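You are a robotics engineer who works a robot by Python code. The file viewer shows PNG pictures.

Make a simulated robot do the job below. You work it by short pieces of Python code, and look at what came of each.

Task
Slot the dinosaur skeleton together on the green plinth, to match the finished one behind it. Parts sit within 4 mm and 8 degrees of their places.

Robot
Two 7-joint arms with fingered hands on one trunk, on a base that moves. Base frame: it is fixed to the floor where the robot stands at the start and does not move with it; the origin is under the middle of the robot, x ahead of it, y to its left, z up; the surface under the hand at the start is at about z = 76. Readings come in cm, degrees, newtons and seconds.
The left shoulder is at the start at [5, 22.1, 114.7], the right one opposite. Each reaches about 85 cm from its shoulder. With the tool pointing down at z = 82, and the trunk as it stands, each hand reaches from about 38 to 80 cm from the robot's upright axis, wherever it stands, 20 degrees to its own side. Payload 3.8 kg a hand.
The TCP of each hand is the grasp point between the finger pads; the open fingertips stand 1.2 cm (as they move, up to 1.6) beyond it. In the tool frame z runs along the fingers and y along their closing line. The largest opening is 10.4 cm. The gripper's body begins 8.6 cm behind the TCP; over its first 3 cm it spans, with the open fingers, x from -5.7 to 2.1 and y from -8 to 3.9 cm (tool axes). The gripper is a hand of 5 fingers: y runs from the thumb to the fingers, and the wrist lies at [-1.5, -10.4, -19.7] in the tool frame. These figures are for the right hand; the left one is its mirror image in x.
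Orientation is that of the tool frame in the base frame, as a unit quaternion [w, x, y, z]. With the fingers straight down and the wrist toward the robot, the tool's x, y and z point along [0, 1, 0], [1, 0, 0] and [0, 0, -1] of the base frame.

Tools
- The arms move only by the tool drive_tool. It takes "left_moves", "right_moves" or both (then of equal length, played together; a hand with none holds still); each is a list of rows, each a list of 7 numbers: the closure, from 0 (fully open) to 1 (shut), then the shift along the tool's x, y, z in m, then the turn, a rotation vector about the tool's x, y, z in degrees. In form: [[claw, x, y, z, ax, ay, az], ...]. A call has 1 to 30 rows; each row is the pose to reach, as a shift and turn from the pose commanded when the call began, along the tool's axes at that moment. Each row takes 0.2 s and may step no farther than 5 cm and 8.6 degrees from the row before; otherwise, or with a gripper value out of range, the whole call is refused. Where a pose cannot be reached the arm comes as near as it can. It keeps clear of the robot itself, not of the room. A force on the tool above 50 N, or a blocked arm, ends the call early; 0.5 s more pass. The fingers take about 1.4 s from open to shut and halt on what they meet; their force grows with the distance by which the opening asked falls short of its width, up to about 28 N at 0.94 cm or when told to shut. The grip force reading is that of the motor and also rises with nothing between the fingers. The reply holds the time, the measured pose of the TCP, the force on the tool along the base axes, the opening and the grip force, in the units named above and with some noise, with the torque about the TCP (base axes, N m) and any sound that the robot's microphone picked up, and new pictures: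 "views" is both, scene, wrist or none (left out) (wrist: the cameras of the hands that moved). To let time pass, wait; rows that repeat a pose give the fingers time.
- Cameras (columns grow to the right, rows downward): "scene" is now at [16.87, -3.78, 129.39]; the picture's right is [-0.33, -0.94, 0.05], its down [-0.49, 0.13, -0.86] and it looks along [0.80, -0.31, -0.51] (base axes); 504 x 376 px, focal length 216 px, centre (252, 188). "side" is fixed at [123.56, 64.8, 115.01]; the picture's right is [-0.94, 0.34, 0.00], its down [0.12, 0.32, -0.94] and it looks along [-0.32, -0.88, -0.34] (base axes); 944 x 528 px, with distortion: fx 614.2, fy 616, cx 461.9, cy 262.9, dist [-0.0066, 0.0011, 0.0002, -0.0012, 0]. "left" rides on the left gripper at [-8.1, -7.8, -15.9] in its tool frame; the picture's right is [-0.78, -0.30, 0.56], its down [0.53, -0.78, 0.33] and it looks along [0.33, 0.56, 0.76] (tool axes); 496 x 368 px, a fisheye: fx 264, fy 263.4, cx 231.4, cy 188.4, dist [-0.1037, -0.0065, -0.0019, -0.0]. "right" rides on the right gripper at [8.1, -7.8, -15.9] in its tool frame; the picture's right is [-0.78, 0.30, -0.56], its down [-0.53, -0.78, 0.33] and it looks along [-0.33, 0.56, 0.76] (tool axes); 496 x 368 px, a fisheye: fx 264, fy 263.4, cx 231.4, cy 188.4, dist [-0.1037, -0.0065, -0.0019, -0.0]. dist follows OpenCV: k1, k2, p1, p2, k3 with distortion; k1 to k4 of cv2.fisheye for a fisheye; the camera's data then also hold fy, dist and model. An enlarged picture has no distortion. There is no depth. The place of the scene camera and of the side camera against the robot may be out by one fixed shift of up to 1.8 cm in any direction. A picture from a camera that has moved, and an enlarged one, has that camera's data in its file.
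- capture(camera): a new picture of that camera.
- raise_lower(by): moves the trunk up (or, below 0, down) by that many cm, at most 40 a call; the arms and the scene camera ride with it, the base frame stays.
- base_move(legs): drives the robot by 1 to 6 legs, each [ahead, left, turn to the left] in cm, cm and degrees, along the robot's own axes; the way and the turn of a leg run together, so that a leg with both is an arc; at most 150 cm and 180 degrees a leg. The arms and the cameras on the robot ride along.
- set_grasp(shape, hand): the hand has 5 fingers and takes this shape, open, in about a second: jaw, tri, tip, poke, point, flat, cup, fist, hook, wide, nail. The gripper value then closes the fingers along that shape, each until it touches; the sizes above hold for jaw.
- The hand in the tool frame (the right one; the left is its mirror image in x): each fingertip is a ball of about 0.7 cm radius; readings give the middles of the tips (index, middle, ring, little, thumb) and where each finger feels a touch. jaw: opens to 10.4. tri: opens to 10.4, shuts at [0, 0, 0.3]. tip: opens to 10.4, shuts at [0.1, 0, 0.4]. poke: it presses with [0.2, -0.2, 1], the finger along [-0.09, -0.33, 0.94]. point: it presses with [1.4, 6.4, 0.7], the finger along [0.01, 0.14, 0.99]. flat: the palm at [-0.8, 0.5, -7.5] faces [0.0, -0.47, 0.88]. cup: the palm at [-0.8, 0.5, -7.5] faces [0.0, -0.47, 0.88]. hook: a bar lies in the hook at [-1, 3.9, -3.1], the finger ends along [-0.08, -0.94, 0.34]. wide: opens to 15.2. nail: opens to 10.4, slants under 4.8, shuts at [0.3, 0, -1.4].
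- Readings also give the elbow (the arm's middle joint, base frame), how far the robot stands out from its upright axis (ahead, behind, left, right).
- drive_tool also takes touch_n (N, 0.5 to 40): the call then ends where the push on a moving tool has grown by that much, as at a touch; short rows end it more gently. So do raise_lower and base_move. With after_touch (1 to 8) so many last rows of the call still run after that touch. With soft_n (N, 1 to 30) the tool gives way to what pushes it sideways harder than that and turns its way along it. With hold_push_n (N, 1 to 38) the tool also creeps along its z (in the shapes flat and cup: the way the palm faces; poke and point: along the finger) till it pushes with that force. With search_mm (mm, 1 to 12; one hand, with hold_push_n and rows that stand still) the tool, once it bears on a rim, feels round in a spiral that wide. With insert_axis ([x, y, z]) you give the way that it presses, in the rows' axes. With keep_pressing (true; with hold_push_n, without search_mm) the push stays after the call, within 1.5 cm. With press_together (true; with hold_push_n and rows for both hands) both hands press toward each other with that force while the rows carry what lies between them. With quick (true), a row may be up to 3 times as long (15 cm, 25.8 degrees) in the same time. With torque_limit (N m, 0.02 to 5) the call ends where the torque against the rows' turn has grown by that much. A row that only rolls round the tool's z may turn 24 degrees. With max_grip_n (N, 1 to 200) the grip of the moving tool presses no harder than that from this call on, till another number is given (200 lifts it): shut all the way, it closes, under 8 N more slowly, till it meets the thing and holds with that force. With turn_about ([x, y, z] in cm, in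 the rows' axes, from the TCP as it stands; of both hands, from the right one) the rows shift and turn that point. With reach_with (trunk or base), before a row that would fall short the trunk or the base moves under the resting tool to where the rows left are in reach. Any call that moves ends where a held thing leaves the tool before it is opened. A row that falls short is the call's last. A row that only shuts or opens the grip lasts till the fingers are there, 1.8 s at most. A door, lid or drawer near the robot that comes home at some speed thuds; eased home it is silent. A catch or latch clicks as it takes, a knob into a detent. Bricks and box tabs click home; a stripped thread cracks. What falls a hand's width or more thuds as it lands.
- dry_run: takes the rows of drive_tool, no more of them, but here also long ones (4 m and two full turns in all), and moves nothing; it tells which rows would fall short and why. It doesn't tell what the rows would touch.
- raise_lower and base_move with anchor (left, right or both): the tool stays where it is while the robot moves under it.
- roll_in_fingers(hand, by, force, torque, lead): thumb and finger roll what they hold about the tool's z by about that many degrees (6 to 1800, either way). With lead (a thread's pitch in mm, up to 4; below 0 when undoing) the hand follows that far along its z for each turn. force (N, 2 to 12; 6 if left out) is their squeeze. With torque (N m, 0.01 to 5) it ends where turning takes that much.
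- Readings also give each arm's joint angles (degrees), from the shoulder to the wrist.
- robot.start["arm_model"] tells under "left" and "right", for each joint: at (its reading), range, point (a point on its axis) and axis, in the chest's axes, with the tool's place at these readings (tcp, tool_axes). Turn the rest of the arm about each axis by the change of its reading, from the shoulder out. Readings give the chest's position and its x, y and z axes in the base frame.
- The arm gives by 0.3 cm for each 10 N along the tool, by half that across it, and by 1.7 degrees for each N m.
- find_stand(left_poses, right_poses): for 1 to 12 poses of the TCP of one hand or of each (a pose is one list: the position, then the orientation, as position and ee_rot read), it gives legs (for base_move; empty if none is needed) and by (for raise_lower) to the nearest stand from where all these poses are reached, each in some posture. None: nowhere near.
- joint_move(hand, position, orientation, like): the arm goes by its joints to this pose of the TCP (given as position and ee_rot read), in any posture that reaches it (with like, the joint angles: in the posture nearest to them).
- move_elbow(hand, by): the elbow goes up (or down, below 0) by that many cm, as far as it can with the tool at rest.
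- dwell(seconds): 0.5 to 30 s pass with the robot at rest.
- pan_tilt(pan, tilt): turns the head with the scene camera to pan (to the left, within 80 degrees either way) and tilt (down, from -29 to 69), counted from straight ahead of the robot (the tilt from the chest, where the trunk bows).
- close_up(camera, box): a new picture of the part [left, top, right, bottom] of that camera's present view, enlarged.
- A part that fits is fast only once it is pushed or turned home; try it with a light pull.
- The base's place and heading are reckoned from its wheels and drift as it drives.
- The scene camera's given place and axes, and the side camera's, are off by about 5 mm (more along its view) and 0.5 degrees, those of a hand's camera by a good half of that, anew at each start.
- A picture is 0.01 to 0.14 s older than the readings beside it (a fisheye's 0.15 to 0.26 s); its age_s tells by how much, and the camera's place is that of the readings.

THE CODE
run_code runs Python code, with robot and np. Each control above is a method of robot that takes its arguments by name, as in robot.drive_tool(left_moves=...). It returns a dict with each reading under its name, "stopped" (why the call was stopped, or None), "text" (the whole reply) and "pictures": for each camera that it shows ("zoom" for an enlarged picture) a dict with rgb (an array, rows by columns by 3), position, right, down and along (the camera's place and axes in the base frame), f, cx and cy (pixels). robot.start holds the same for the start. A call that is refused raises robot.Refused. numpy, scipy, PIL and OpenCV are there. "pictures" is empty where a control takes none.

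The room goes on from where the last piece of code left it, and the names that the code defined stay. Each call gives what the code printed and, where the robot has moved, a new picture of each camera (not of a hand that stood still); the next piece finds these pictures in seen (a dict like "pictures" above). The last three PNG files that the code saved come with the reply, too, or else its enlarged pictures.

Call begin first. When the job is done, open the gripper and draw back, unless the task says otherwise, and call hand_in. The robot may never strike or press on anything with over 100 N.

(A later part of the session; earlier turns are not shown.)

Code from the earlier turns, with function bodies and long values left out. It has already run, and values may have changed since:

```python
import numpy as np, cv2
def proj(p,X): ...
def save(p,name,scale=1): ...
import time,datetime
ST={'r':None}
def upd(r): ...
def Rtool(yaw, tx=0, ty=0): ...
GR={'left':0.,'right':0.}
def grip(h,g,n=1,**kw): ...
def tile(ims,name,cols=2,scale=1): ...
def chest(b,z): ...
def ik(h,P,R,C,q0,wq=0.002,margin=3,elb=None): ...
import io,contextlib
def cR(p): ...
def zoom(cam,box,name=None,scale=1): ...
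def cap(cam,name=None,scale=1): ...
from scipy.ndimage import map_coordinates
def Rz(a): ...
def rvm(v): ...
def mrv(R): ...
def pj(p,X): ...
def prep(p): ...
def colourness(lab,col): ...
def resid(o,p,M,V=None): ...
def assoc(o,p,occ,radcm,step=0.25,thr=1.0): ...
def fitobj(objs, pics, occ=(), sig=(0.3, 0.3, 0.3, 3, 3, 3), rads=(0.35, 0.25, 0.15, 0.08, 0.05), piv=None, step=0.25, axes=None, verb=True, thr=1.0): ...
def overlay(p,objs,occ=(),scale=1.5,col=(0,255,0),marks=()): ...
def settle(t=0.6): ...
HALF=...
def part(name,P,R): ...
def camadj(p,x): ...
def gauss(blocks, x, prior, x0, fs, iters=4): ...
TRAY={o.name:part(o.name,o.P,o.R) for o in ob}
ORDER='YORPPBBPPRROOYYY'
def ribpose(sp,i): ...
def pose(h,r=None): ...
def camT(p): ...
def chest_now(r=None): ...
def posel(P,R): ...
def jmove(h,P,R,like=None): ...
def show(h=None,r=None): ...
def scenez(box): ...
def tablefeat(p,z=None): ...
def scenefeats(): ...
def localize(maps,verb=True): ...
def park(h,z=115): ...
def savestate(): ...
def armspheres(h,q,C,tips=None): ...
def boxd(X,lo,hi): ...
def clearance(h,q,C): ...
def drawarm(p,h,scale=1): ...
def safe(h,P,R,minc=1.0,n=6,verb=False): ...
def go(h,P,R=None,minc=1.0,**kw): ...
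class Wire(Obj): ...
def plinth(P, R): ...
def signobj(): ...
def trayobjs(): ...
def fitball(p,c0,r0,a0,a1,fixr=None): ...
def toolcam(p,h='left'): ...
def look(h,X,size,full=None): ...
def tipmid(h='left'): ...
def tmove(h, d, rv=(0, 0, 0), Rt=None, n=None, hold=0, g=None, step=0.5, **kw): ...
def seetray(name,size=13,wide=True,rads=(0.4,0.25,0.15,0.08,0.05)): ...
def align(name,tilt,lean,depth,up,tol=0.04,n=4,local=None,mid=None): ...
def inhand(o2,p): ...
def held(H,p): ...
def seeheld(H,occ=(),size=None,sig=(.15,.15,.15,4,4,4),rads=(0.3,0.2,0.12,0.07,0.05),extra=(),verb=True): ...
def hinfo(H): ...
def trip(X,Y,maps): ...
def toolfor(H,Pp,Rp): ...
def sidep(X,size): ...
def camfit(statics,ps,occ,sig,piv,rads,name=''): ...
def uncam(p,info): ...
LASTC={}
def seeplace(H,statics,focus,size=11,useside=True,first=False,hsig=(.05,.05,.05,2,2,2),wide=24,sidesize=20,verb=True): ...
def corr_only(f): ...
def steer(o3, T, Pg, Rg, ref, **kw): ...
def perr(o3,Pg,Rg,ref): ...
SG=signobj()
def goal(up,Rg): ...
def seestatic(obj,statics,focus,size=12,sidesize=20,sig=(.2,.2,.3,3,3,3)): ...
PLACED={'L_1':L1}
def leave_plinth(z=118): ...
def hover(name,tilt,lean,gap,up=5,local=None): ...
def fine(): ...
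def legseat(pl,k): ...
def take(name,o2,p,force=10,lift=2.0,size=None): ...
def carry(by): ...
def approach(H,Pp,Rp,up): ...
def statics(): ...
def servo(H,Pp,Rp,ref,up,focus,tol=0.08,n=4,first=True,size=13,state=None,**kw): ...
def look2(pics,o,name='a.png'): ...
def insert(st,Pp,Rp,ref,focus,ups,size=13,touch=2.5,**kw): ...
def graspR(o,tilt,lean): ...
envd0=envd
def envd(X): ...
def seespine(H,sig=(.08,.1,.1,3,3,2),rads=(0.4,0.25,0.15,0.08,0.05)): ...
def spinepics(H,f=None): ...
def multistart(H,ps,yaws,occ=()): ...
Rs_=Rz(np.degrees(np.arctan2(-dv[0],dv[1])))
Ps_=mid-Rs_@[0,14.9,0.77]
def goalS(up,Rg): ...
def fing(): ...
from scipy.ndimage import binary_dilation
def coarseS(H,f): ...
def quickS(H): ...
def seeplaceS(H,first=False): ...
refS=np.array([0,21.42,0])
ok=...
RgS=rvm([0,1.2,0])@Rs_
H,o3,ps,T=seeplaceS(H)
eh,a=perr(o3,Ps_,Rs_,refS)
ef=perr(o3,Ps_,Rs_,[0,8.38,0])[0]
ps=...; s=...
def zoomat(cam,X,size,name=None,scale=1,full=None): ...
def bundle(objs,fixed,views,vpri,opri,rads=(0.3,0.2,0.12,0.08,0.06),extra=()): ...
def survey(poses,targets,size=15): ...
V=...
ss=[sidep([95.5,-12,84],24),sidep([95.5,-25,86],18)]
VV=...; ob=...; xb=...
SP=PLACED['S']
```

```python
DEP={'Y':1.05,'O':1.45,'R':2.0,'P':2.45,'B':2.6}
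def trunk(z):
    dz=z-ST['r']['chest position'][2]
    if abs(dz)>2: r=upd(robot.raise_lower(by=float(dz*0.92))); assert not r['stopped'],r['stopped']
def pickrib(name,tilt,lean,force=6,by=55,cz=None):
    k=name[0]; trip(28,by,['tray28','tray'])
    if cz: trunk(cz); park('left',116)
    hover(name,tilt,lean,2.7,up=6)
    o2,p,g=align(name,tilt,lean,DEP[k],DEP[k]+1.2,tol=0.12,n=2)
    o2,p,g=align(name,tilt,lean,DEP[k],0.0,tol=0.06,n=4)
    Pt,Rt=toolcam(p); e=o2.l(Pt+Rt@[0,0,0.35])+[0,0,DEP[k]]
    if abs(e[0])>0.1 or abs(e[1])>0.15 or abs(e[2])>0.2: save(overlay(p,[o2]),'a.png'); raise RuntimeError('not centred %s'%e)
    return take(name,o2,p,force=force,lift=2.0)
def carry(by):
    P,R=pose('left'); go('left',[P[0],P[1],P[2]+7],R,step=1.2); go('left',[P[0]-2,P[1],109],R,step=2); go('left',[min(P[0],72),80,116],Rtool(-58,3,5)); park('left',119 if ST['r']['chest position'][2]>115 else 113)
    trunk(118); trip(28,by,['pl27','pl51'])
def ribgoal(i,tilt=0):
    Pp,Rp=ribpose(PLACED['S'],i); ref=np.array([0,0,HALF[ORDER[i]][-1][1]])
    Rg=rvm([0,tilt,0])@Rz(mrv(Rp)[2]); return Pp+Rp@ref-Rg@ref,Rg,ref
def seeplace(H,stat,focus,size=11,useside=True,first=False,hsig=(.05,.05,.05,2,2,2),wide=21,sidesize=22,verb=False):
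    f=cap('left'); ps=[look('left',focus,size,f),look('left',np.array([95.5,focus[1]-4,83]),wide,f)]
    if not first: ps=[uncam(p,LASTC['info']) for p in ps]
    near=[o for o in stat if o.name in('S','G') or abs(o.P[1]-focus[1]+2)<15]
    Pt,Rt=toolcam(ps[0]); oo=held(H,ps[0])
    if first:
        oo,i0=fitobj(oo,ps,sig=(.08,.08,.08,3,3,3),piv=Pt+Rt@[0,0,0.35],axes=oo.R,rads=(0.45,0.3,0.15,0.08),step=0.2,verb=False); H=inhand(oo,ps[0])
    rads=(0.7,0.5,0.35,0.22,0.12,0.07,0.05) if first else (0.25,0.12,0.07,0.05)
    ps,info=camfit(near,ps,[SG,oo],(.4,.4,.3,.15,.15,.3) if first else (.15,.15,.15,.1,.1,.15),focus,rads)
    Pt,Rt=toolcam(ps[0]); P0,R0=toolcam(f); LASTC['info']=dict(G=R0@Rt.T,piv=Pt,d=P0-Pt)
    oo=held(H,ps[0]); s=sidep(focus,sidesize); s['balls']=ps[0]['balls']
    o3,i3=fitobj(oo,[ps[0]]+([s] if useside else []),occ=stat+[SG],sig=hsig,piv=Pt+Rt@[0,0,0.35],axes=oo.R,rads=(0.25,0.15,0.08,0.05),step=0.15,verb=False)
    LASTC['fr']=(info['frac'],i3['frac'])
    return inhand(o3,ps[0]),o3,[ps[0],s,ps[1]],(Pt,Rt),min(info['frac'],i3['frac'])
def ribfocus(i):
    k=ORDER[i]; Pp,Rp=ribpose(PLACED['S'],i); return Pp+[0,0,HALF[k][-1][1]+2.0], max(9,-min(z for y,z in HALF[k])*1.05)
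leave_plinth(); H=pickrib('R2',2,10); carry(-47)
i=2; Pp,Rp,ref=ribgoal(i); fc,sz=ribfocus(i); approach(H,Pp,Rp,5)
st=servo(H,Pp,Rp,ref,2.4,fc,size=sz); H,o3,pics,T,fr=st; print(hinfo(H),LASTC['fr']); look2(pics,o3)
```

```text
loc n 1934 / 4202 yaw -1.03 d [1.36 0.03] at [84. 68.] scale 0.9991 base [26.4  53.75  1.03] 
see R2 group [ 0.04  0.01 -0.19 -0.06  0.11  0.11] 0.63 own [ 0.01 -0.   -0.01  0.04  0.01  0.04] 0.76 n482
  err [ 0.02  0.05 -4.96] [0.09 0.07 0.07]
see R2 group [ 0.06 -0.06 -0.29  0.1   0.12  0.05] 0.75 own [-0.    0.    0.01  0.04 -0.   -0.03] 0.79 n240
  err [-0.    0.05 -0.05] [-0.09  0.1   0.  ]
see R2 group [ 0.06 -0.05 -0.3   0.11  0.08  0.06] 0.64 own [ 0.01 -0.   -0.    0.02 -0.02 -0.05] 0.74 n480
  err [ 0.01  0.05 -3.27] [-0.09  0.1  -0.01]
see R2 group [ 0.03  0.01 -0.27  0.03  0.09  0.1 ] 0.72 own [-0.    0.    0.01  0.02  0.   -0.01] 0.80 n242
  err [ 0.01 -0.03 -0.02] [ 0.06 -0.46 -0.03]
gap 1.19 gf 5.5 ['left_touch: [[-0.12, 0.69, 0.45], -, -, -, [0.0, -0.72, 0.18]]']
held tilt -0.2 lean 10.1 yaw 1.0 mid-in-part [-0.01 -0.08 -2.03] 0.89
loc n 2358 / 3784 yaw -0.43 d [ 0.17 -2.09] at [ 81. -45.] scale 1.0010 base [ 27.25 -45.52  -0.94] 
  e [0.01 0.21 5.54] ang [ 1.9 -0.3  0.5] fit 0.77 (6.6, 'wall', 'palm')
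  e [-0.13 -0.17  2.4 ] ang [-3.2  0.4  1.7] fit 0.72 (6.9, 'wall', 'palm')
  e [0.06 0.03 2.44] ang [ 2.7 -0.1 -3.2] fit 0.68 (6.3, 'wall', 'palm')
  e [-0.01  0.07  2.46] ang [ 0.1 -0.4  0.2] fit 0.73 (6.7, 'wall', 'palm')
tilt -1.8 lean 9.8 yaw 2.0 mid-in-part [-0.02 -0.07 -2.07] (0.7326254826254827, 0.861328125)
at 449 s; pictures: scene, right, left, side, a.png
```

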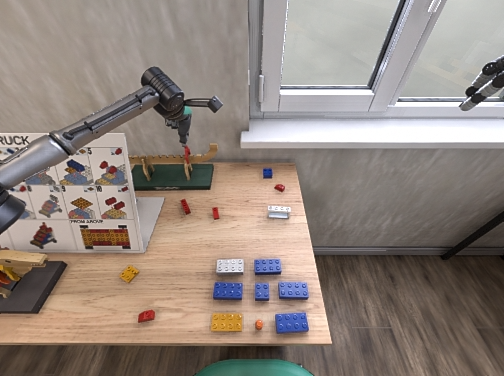

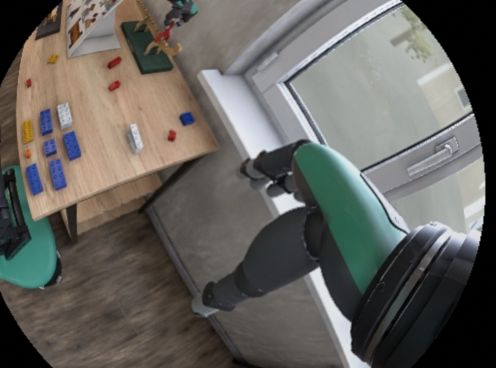

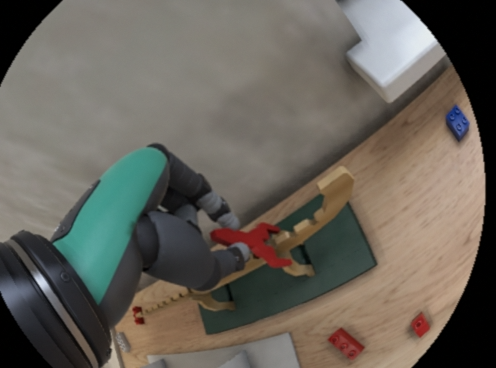

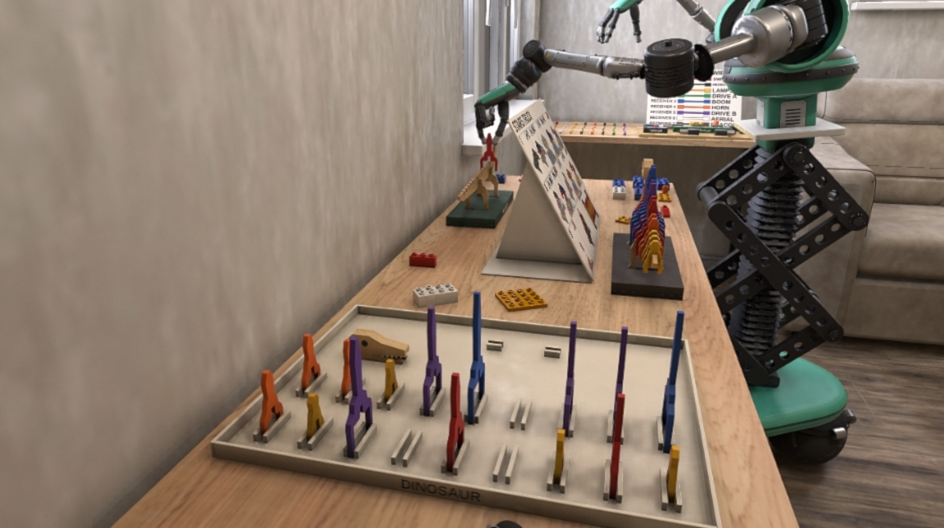

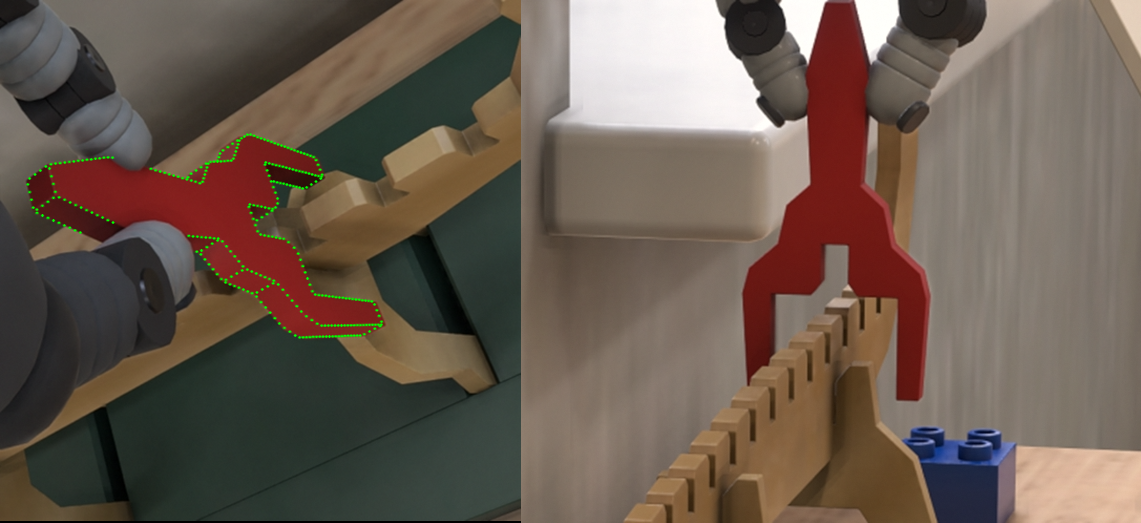

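```python
def release_check(i,o3,gap=2.6):
    Pp,Rp,ref=ribgoal(i); fc,sz=ribfocus(i); k=ORDER[i]
    grip('left',1-gap/10.4,3); tmove('left',[0,0,DEP[k]+2.2],step=0.5); settle(0.6)
    f=cap('left'); ps=[look('left',fc-[0,0,1],sz+2,f),look('left',np.array([95.5,fc[1]-4,83]),21,f)]; ps=[uncam(p,LASTC['info']) for p in ps]
    o=part(k+'_%d'%i,Pp,Rp); near=[q for q in statics() if q.name in('S','G') or abs(q.P[1]-fc[1]+2)<15]
    ps,info=camfit(near,ps,[SG,o],(.2,.2,.2,.1,.1,.15),fc,(0.3,0.2,0.12,0.07,0.05)); s=sidep(fc,22); s['balls']=ps[0]['balls']
    o,i3=fitobj(o,[ps[0],s],occ=statics()+[SG],sig=(.1,.1,.2,3,3,3),piv=o.w(ref),axes=o.R,rads=(0.45,0.3,0.15,0.08,0.05),step=0.15,verb=False)
    e,a=perr(o,Pp,Rp,ref); print('SEATED?',o.name,'e',e,'ang',a.round(1),'fit %.2f cam %.2f'%(i3['frac'],info['frac']))
    PLACED[o.name]=o; look2([ps[0],s],o); return e,a,i3['frac']
st=insert(st,Pp,Rp,ref,fc,[1.3,0.45,0.0],size=sz); H,o3,pics,T,fr=st
if perr(o3,Pp,Rp,ref)[0][2]<0.35: release_check(i,o3)
else: look2(pics,o3)
```

```text
in 1.3 e [-0.01 -0.02  1.31] ang [-0.6  0.5  2.9] fit 0.70 F [ 0.5  0.3 -0.5] tilt -1.1 lean 10.1 yaw -0.7 mid-in-part [ 0.02 -0.07 -2.05] (6.7, 'model', 'elbow')
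  in 0.45 e [ 0.   -0.    0.46] ang [ 0.1  0.1 -0.3] fit 0.71 F [-0.2 -0.1 -0.6] tilt -1.2 lean 10.3 yaw -0.6 mid-in-part [-0.01 -0.05 -2.04] (6.4, 'sign', 'fore')
  in 0.0 e [ 0.   -0.    0.02] ang [ 0.1 -0.  -0.8] fit 0.70 F [-0.3 -0.2  0.3] tilt -1.2 lean 10.2 yaw -0.1 mid-in-part [ 0.02 -0.09 -2.06] (6.2, 'sign', 'fore')
SEATED? R_2 e [-0. -0.  0.] ang [ 0.1  0.1 -0.9] fit 0.83 cam 0.74
at 460 s; pictures: scene, left, side, a.png
```

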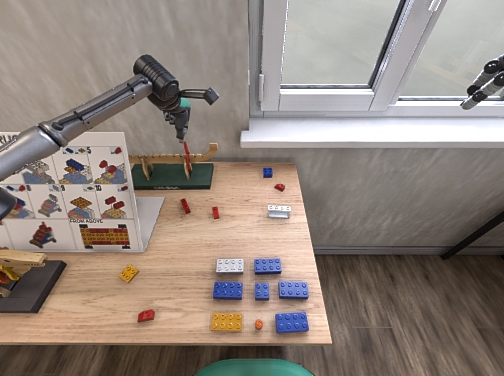

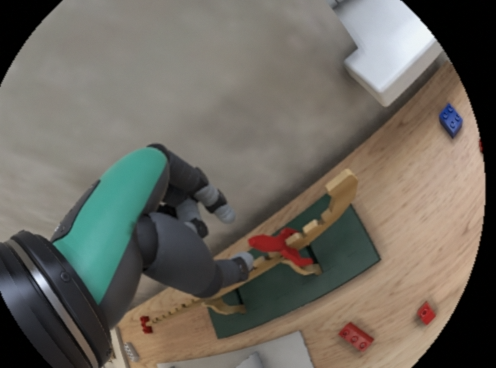

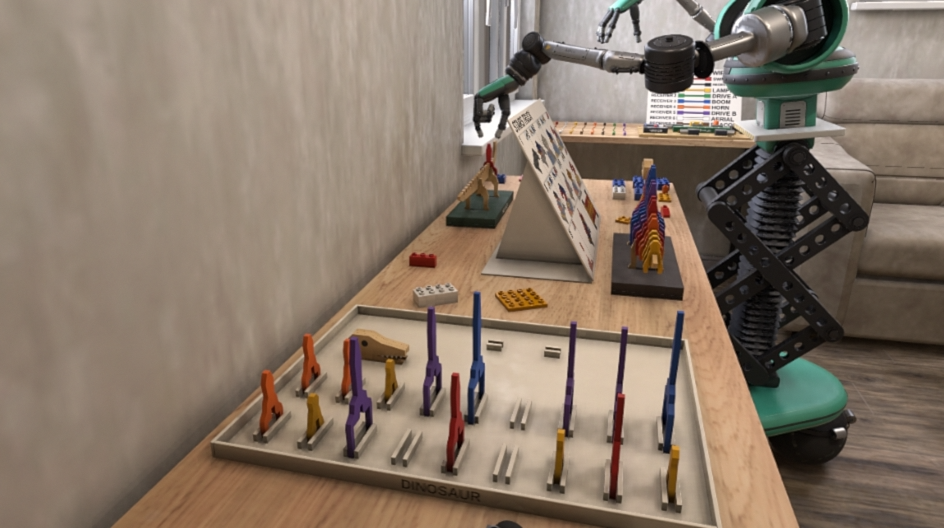

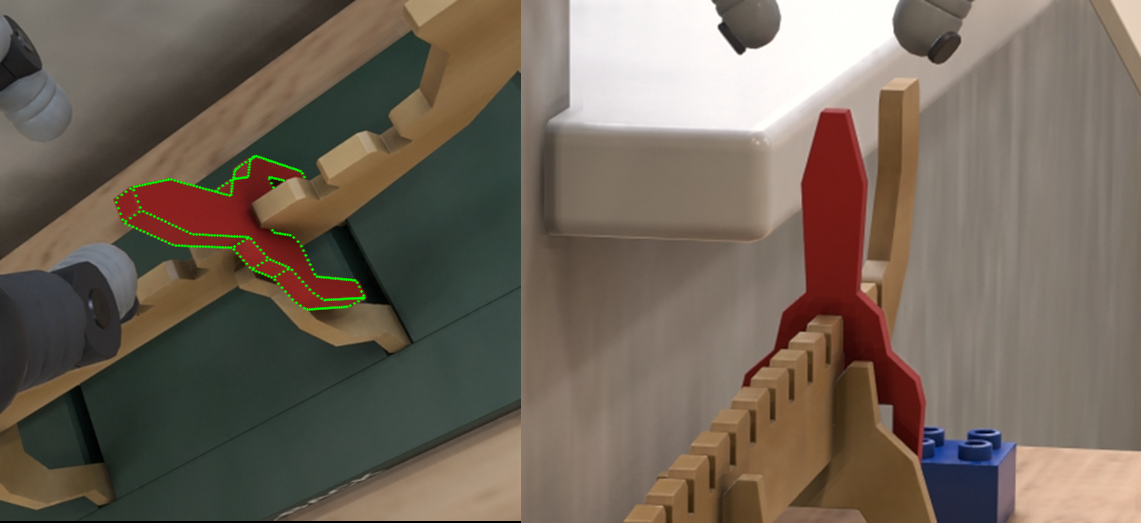

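```python
def envd(X):
    D=envd0(X); X=np.atleast_2d(X); d=np.full(len(X),99.)
    for o in list(TRAY.values())+list(PLACED.values()):
        if o.name[0] not in 'SK': d=np.minimum(d,boxd(X,o.P-[0.75 if o.name[1]=='_' else 0.3,0.3 if o.name[1]=='_' else 0.75,13],o.P+[0.75 if o.name[1]=='_' else 0.3,0.3 if o.name[1]=='_' else 0.75,0]))
    D['parts']=d; D['wall']=105.3+np.clip(X[:,1]+30,0,200)*0.008-X[:,0]; return D
def precheck(name,i,tilt,lean,by,cz,py):
    o=TRAY[name]; k=name[0]; R=graspR(o,tilt,lean); P=o.w([0,0,-DEP[k]])-R@[0,0,0.35]; C=chest((27.3,by,0),cz or 118)
    q,e=ik('left',P,R,C,np.array([70,45,-78,85,90,-55,-55.]),elb=108); c1=clearance('left',q,C)
    Pp,Rp,ref=ribgoal(i); R=Rtool(0,0,lean); P=Pp+[0,0,0.35-DEP[k]]; C=chest((27.8,py,0),118)
    q2,e2=ik('left',P,R,C,np.array([80,40,-75,60,60,-55,20.]),elb=112); c2=clearance('left',q2,C)
    print(name,'->',i,'tray',round(e,2),c1,'elbow',q[3].round(),'| plinth',round(e2,2),c2,'elbow',q2[3].round())
    return e<0.2 and e2<0.2 and q[3]>22 and c1[0]>0.2
def fetch(name,i,tilt,lean,by=55,cz=None,py=-47,useside=True):
    global H,st
    assert name[0]==ORDER[i] and precheck(name,i,tilt,lean,by,cz,py)
    leave_plinth(); H=pickrib(name,tilt,lean,by=by,cz=cz); carry(py); savestate()
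def put(i,useside=True,tilt=0,ups=(1.3,0.45,0.03)):
    global H,st
    Pp,Rp,ref=ribgoal(i,tilt); fc,sz=ribfocus(i); approach(H,Pp,Rp,5.5)
    st=servo(H,Pp,Rp,ref,2.4,fc,size=sz,tol=0.1,n=5,useside=useside); H,o3,pics,T,fr=st; e,a=perr(o3,Pp,Rp,ref)
    if np.abs(e[:2]).max()>0.16 or abs(a[1])>1.5: look2(pics,o3); print('NOT ALIGNED'); return
    st=insert(st,Pp,Rp,ref,fc,ups,size=sz,useside=useside); H,o3,pics,T,fr=st; e,a=perr(o3,Pp,Rp,ref)
    if e[2]<ups[-1]+0.3 and np.abs(e[:2]).max()<0.2: return release_check(i,o3)
    look2(pics,o3); print('NOT HOME')
_see=seetray
def seetray(*a,**k):
    with contextlib.redirect_stdout(io.StringIO()): return _see(*a,**k)
t0=time.time(); fetch('O2',1,1,22,cz=107); put(1); print(time.time()-t0)
```

```text
O2 -> 1 tray 0.0 (4.5, 'parts', 'thumb') elbow 57.0 | plinth 0.0 (4.7, 'parts', 'thumb') elbow 68.0
loc n 1879 / 4152 yaw -0.69 d [ 0.96 -0.18] at [84. 68.] scale 0.9993 base [26.1  54.84  0.55] 
  err [ 0.16  0.17 -5.06] [ 0.02  0.07 -0.18]
  err [ 0.23 -0.01 -0.08] [ 0.09  0.2  -0.13]
  err [ 0.23 -0.01 -2.75] [ 0.09  0.2  -0.34]
  err [-0.04 -0.01 -0.05] [ 0.1  -0.35  0.39]
gap 0.77 gf 6.0 ['left_touch: [[-0.05, 0.44, 0.35], -, -, -, [0.08, -0.82, 0.33]]']
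held tilt -0.4 lean 21.5 yaw 1.5 mid-in-part [-0.02 -0.1  -1.41] 0.21
Traceback (most recent call last):
  File "code69", line 29, in <module>
    t0=time.time(); fetch('O2',1,1,22,cz=107); put(1); print(time.time()-t0)
                    ~~~~~^^^^^^^^^^^^^^^^^^^^
  File "code69", line 17, in fetch
    leave_plinth(); H=pickrib(name,tilt,lean,by=by,cz=cz); carry(py); savestate()
                      ~~~~~~~^^^^^^^^^^^^^^^^^^^^^^^^^^^^
  File "code67", line 14, in pickrib
    return take(name,o2,p,force=force,lift=2.0)
  File "code54", line 8, in take
    if info['frac']<0.45: save(overlay(p3,[o3]),'a.png'); raise RuntimeError('grasp doubtful')
                                                          ^^^^^^^^^^^^^^^^^^^^^^^^^^^^^^^^^^^^
RuntimeError: grasp doubtful
at 490 s; pictures: scene, right, left, side, a.png
```

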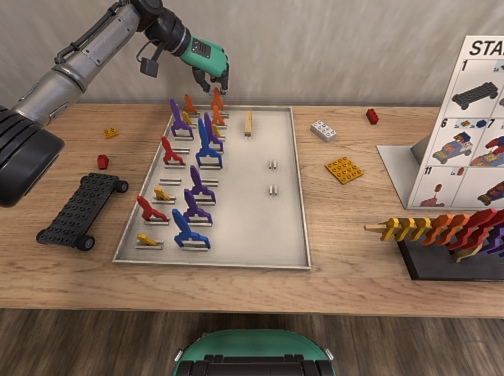

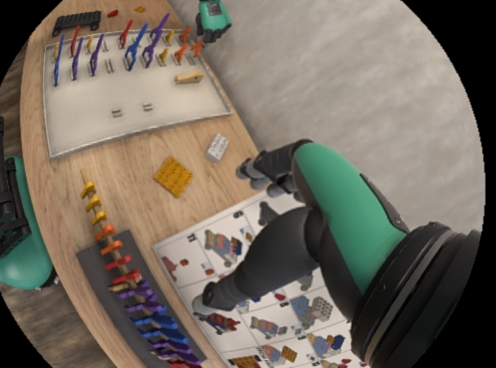

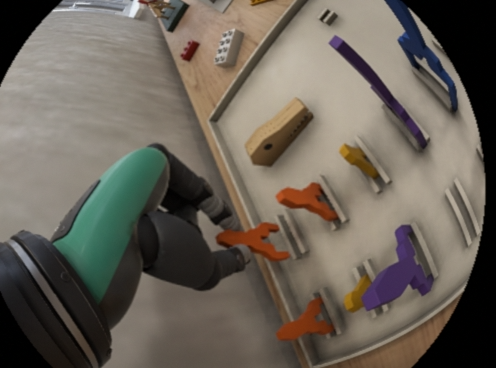

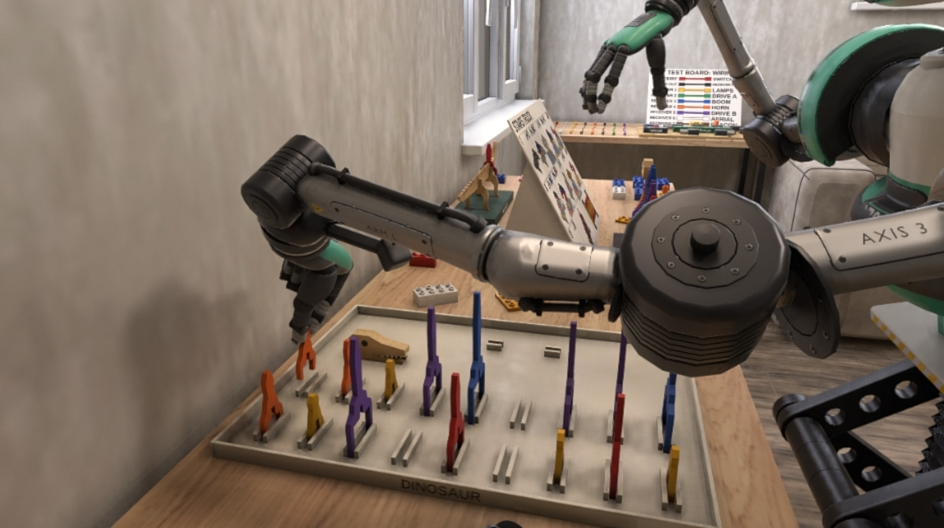

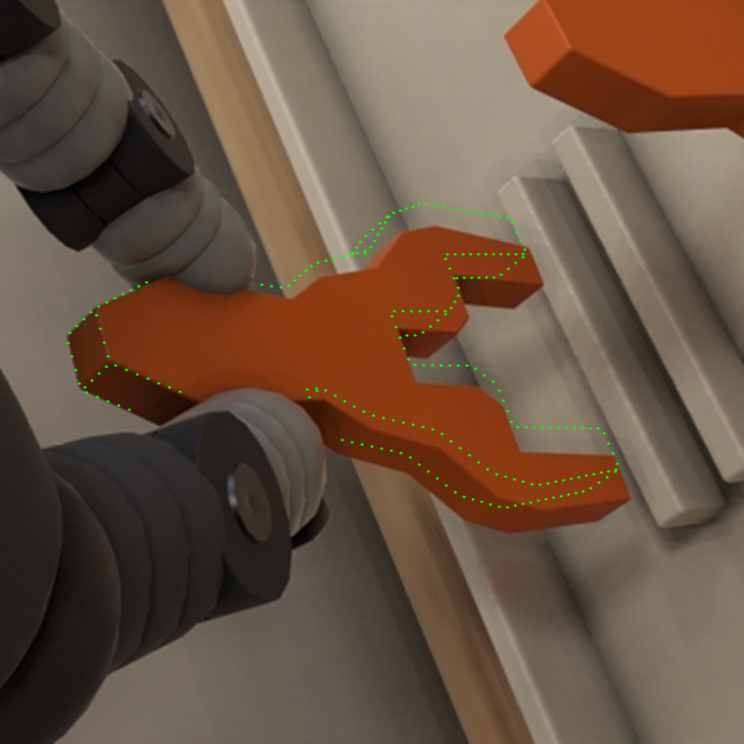

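```python
_GC={}
def coarse(H,p,tl=np.arange(-12,12.1,1.5),ln=np.arange(-6,6.1,1.5)):
    key=(H.name[0],len(H.poly))
    if key not in _GC:
        lo=H.poly.min(0)-0.8; hi=H.poly.max(0)+0.8; gy,gz=np.meshgrid(np.arange(lo[0],hi[0],0.12),np.arange(lo[1],hi[1],0.12)); Q=np.c_[gy.ravel(),gz.ravel()]
        m=H.inside(Q).reshape(gy.shape); ring=binary_dilation(m,iterations=5)&~binary_dilation(m,iterations=3); _GC[key]=(Q[m.ravel()][::2],Q[ring.ravel()][::2])
    Qi,Qo=_GC[key]; cn=colourness(prep(p),H.col); Pt,Rt=toolcam(p); piv=Pt+Rt@[0,0,0.35]; oo=held(H,p); best=(-9,)
    Li=np.vstack([np.c_[np.full(len(Qi),s*H.t/2),Qi] for s in(-1,1)]); Lo=np.c_[np.zeros(len(Qo)),Qo]
    def val(o,L):
        uv=pj(p,o.w(L)); return map_coordinates(cn,[uv[:,1]-.5,uv[:,0]-.5],order=1,mode='nearest').mean()
    for a in tl:
        for b in ln:
            G=rvm(oo.R@[a,b,0]); o1=oo.copy(piv+G@(oo.P-piv),G@oo.R); s=val(o1,Li)-0.5*val(o1,Lo)-0.002*abs(a)-0.003*abs(b)
            if s>best[0]: best=(s,o1)
    return inhand(best[1],p)
def fitheld(H,ps,occ=(),sig=(.08,.08,.08,3,3,3)):
    Pt,Rt=toolcam(ps[0]); best=None
    for k in range(2):
        oo=held(H if k==0 else coarse(H,ps[0]),ps[0])
        o3,info=fitobj(oo,ps,occ=occ,sig=sig,piv=Pt+Rt@[0,0,0.35],axes=oo.R,rads=(0.3,0.18,0.1,0.06,0.05),step=0.15,verb=False)
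        if best is None or info['frac']>best[1]['frac']: best=(o3,info)
        if info['frac']>0.68: break
    return inhand(best[0],ps[0]),best[0],best[1]
def seeheld(H,size=None,**k):
    P,R=pose('left'); oo=H.copy(P+R@H.P,R@H.R); c=oo.w(np.r_[0,(oo.poly.min(0)+oo.poly.max(0))/2])
    p=look('left',c,size or max(8,np.ptp(oo.poly,axis=0).max()*1.15)); H,o3,info=fitheld(H,[p]); return H,o3,p,info
def seeplace(H,stat,focus,size=11,useside=True,first=False,hsig=(.05,.05,.05,2,2,2),wide=21,sidesize=22,verb=False):
    f=cap('left'); ps=[look('left',focus+[0,0,3*first],size+2*first,f),look('left',np.array([95.5,focus[1]-4,83]),wide,f)]
    if not first: ps=[uncam(p,LASTC['info']) for p in ps]
    near=[o for o in stat if o.name in('S','G') or abs(o.P[1]-focus[1]+2)<15]
    H,oo,i0=fitheld(H,ps[:1],occ=() if first else stat,sig=(.06,.06,.06,3,3,3))
    rads=(0.7,0.5,0.35,0.22,0.12,0.07,0.05) if first else (0.25,0.12,0.07,0.05)
    ps,info=camfit(near,ps,[SG,oo],(.4,.4,.3,.15,.15,.3) if first else (.15,.15,.15,.1,.1,.15),focus,rads)
    Pt,Rt=toolcam(ps[0]); P0,R0=toolcam(f); LASTC['info']=dict(G=R0@Rt.T,piv=Pt,d=P0-Pt)
    oo=held(H,ps[0]); s=sidep(focus,sidesize); s['balls']=ps[0]['balls']
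    o3,i3=fitobj(oo,[ps[0]]+([s] if useside else []),occ=stat+[SG],sig=hsig,piv=Pt+Rt@[0,0,0.35],axes=oo.R,rads=(0.2,0.12,0.07,0.05),step=0.15,verb=False)
    LASTC['fr']=(info['frac'],i3['frac'])
    return inhand(o3,ps[0]),o3,[ps[0],s,ps[1]],(Pt,Rt),min(info['frac'],i3['frac'])
o=TRAY['O2']; Rg=graspR(o,1,22); H=o.copy(Rg.T@(o.P-(o.w([0,0,-DEP['O']])-Rg@[0,0,0.35])),Rg.T@o.R)
H,o3,p3,info=seeheld(H); print(hinfo(H),info['frac']); assert info['frac']>0.6
del TRAY['O2']; carry(-47); put(1)
```

```text
tilt -4.3 lean 21.4 yaw 0.7 mid-in-part [ 0.   -0.18 -1.42] 0.9065934065934066
loc n 2284 / 3781 yaw -0.14 d [ 0.09 -1.73] at [ 82. -44.] scale 0.9998 base [ 27.95 -46.02   0.09] 
  e [0.1  0.06 6.19] ang [-1.3 -0.1  1.5] fit 0.70 (7.1, 'wall', 'palm')
  e [0.06 0.   2.4 ] ang [-0.1 -0.6 -1.9] fit 0.68 (5.6, 'parts', 'thumb')
  e [0.   0.01 2.45] ang [-0.1 -0.1 -0.4] fit 0.68 (5.7, 'parts', 'thumb')
  in 1.3 e [-0.02  0.    1.34] ang [ 2.3 -0.2  2.4] fit 0.63 F [ 0.2 -0.3  0.2] tilt -4.6 lean 20.5 yaw -0.6 mid-in-part [ 0.1  -0.15 -1.6 ] (4.9, 'parts', 'thumb')
  in 0.45 e [-0.01 -0.01  0.48] ang [ 0.3  1.1 -1.8] fit 0.66 F [ 0.3 -0.3 -0. ] tilt -4.6 lean 21.4 yaw 1.1 mid-in-part [ 0.05 -0.15 -1.58] (4.4, 'parts', 'thumb')
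  in 0.03 e [-0.03  0.03  0.1 ] ang [ 0.3  0.1 -0.1] fit 0.64 F [-0.1  0.2  0. ] tilt -4.7 lean 21.5 yaw 1.2 mid-in-part [ 0.06 -0.16 -1.6 ] (4.4, 'parts', 'thumb')
SEATED? O_1 e [-0.03  0.04  0.08] ang [ 0.4  0.1 -0.5] fit 0.68 cam 0.66
at 528 s; pictures: scene, right, left, side, a.png
```

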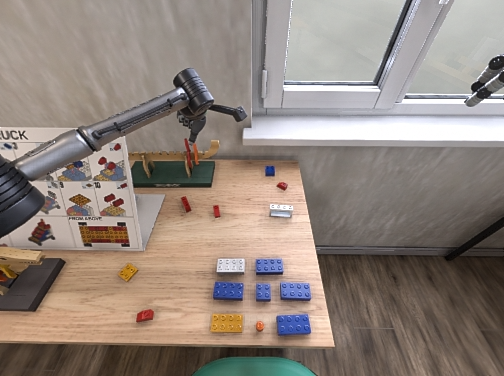

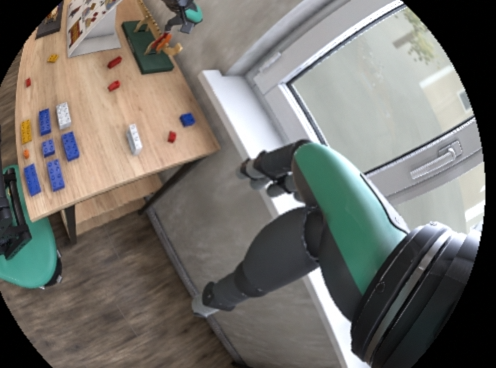

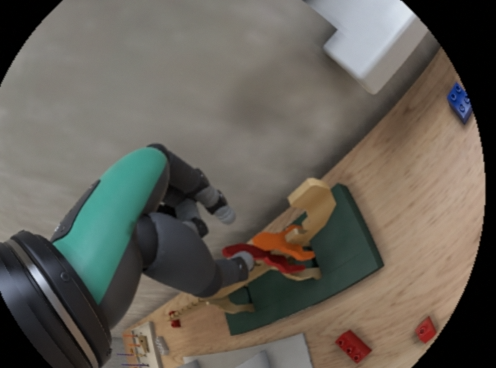

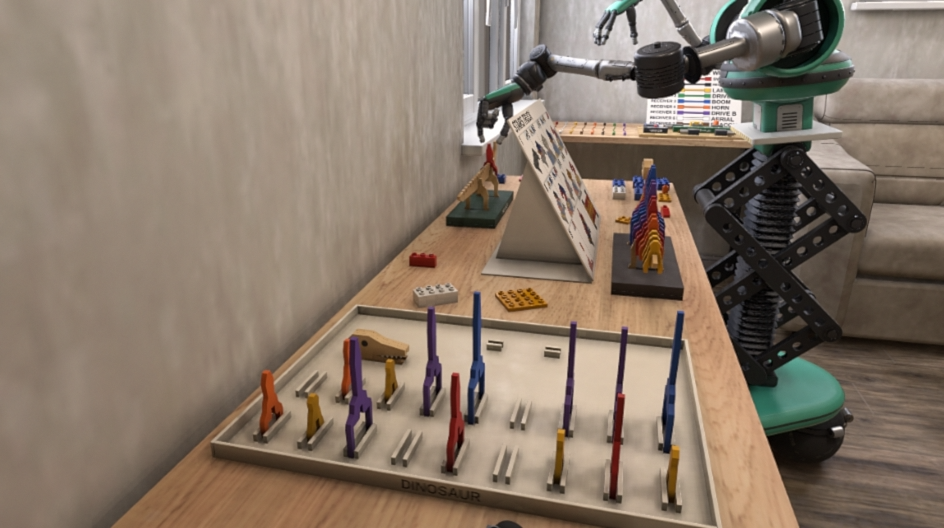

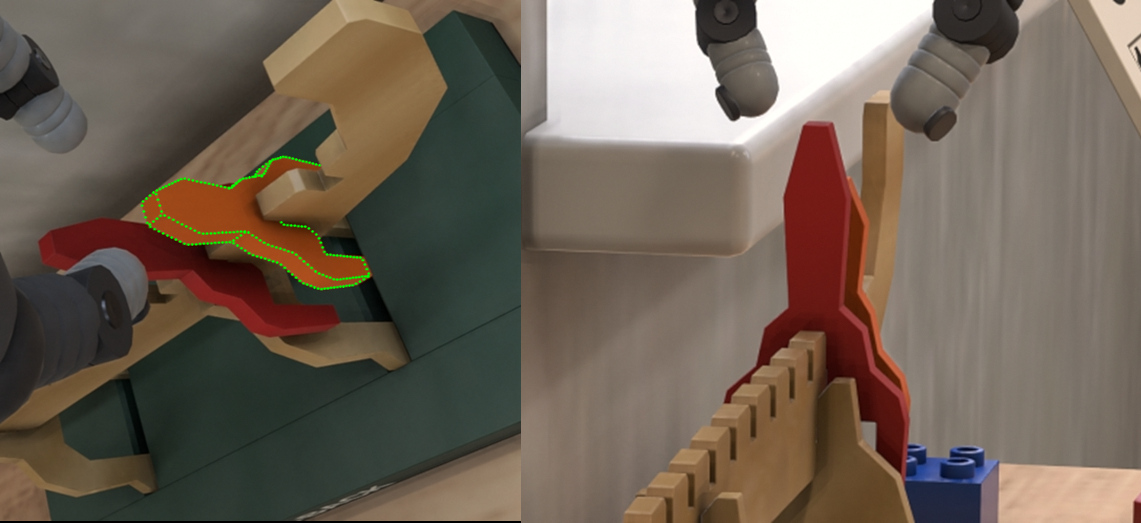

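```python
print(list(PLACED), list(TRAY)); settle(0.5); show('left')
t0=time.time(); fetch('P4',3,2,12,cz=110); put(3); print(time.time()-t0)
```

```text
['L_1', 'L_0', 'S', 'R_2', 'O_1'] ['B1', 'P1', 'P2', 'B2', 'P3', 'Y3', 'O1', 'Y1', 'R1', 'Y2', 'R3', 'P4', 'Y4', 'O3', 'K']
left P [ 95.71 -28.4   91.83] y [1.   0.01 0.08] z [ 0.07  0.37 -0.93] F [-0.5 -0.8 -0.3] gap 2.46 gf 0.1 q [ 78  26 -73  74  28 -78  42] elb [ 58. -13. 109.]
base [ 27.95 -46.01   0.09] chest z 117.22 t 528.7 stopped None
P4 -> 3 tray 0.0 (3.7, 'parts', 'thumb') elbow 75.0 | plinth 0.0 (5.0, 'parts', 'thumb') elbow 72.0
loc n 1996 / 4172 yaw -0.88 d [ 0.95 -0.16] at [84. 65.] scale 0.9994 base [27.09 55.12  0.57] 
  err [ 0.28  0.19 -4.98] [-0.17 -0.11  0.02]
  err [-0.08 -0.02  0.05] [ 0.4  -0.09  0.06]
  err [-0.07 -0.03 -3.64] [ 0.4  -0.09  0.07]
  err [ 0.   -0.01 -0.06] [-0.04 -0.08  0.02]
  err [ 0.04  0.02 -0.01] [0.02 0.41 0.  ]
gap 1.11 gf 6.3 ['left_touch: [[-0.11, 0.61, 0.36], -, -, -, [-0.02, -0.86, 0.13]]']
held tilt 0.2 lean 12.9 yaw 1.5 mid-in-part [-0.06 -0.22 -2.47] 0.91
loc n 2130 / 3822 yaw 0.03 d [-0.51 -0.89] at [ 81. -45.] scale 1.0005 base [ 26.94 -45.89  -1.16] 
  e [-0.12  0.07  6.16] ang [0.4 0.  1.1] fit 0.65 (6.4, 'wall', 'palm')
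  e [-0.14  0.06  2.36] ang [0.6 1.4 1.2] fit 0.65 (6.4, 'wall', 'palm')
  e [0.07 0.06 2.35] ang [ 0.5 -1.6 -0.4] fit 0.68 (6.4, 'parts', 'thumb')
  e [0.07 0.02 2.46] ang [ 0.1 -0.4 -0.2] fit 0.67 (6.6, 'model', 'elbow')
  in 1.3 e [ 0.14 -0.    1.36] ang [ 0.  -1.2 -0.9] fit 0.69 F [-0.2  0.1  0.1] tilt -0.9 lean 11.0 yaw 0.9 mid-in-part [-0.02 -0.29 -2.43] (5.5, 'parts', 'thumb')
  in 0.45 e [-0.02  0.03  0.43] ang [-0.7  0.8 -0.5] fit 0.69 F [-0.1  0.4  0.2] tilt -0.2 lean 12.0 yaw 1.1 mid-in-part [-0.03 -0.27 -2.43] (4.7, 'parts', 'thumb')
  in 0.03 e [ 0.   -0.02  0.1 ] ang [-0.1  0.4  0.1] fit 0.68 F [-0.1 -0.3 -0.1] tilt -0.4 lean 12.2 yaw 1.1 mid-in-part [-0.06 -0.25 -2.43] (4.3, 'parts', 'thumb')
SEATED? P_3 e [-0.03 -0.   -0.  ] ang [ 0.1  0.1 -0.7] fit 0.88 cam 0.71
179.70985388755798
at 597 s; pictures: scene, right, left, side, a.png
```

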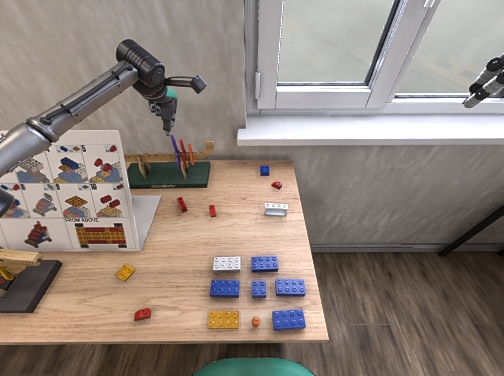

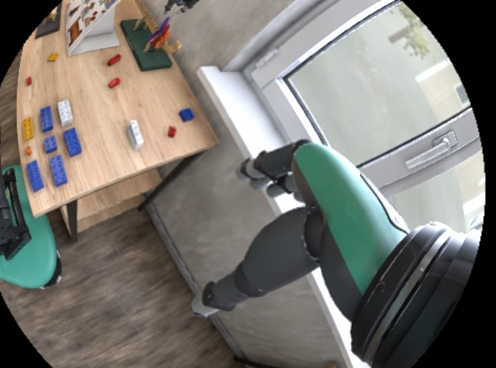

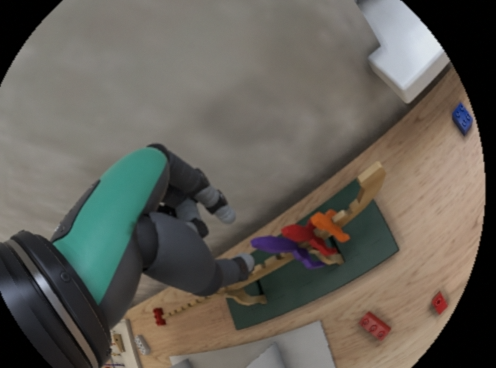

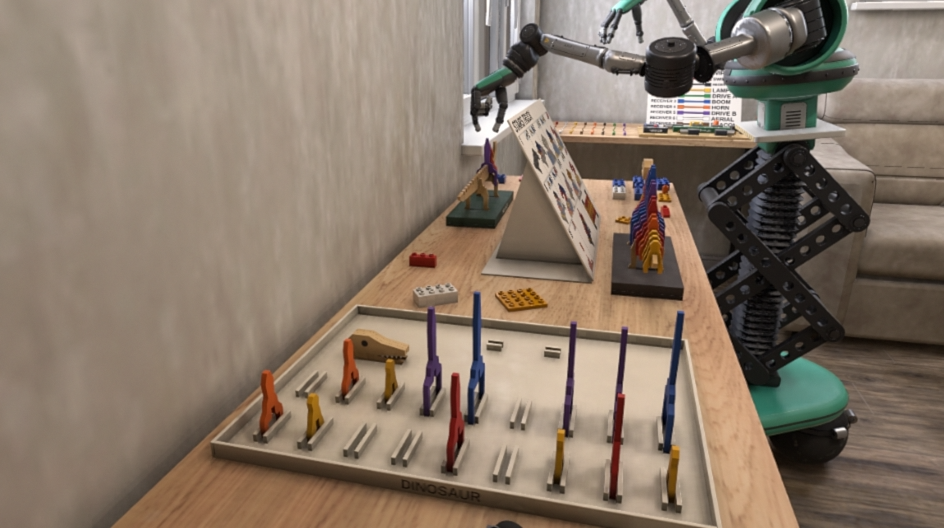

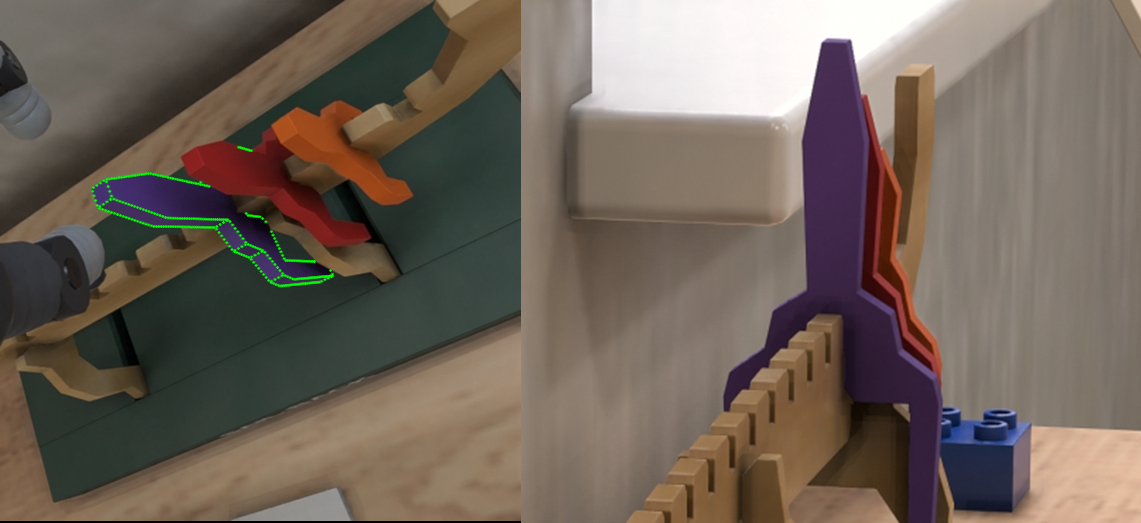

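```python
fetch('Y4',0,1,20,cz=110); put(0)
```

```text
Y4 -> 0 tray 0.0 (4.9, 'parts', 'thumb') elbow 65.0 | plinth 0.0 (5.0, 'parts', 'thumb') elbow 66.0
loc n 1612 / 4081 yaw -1.06 d [1.83 0.51] at [84. 68.] scale 0.9992 base [25.97 54.22  0.8 ] 
  err [ 0.31  0.21 -5.1 ] [-0.01  0.02 -0.15]
  err [-0.01  0.08  0.02] [-0.01 -0.13  0.02]
  err [-0.01  0.08 -2.24] [-0.01 -0.13  0.01]
  err [ 0.07 -0.02 -0.03] [-0.09 -0.05  0.09]
  err [ 0.06 -0.03 -0.02] [-0.09 -0.04  0.09]
  err [-0.06 -0.03  0.02] [ 0.06 -0.04  0.12]
gap 0.5 gf 6.7 ['left_touch: [[-0.07, 0.52, 0.35], -, -, -, [0.01, -0.73, 0.22]]']
held tilt -8.5 lean 20.1 yaw 3.0 mid-in-part [-0.02 -0.1  -1.11] 0.90
loc n 2198 / 3806 yaw -0.14 d [-0.44 -0.67] at [ 81. -44.] scale 0.9991 base [ 27.27 -45.34  -0.36] 
  e [0.21 0.44 6.15] ang [-0.7 -0.4  2.2] fit 0.68 (7.7, 'wall', 'palm')
  e [-0.03 -0.05  2.56] ang [-0.3 -0.9 -0.4] fit 0.65 (6.2, 'parts', 'thumb')
  in 1.3 e [-0.03  0.    1.33] ang [-0.3 -0.3 -0.2] fit 0.66 F [ 0.3 -0.1  0.1] tilt -6.6 lean 19.0 yaw 1.9 mid-in-part [-0.01 -0.34 -1.14] (5.4, 'parts', 'thumb')
  in 0.45 e [-0.04  0.01  0.45] ang [ 0.6 -0.   0.9] fit 0.67 F [-0.1 -0.3 -0.1] tilt -6.8 lean 18.9 yaw 1.1 mid-in-part [-0.02 -0.34 -1.13] (4.8, 'parts', 'thumb')
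  in 0.03 e [ 0.05 -0.04 -0.  ] ang [0.1 0.6 0.3] fit 0.68 F [ 0.2  0.1 -0.2] tilt -7.0 lean 19.6 yaw 1.1 mid-in-part [-0.03 -0.34 -1.11] (4.5, 'parts', 'thumb')
SEATED? Y_0 e [0.01 0.   0.02] ang [ 0.4  0.1 -0.4] fit 0.78 cam 0.66
at 664 s; pictures: scene, right, left, side, a.png
```

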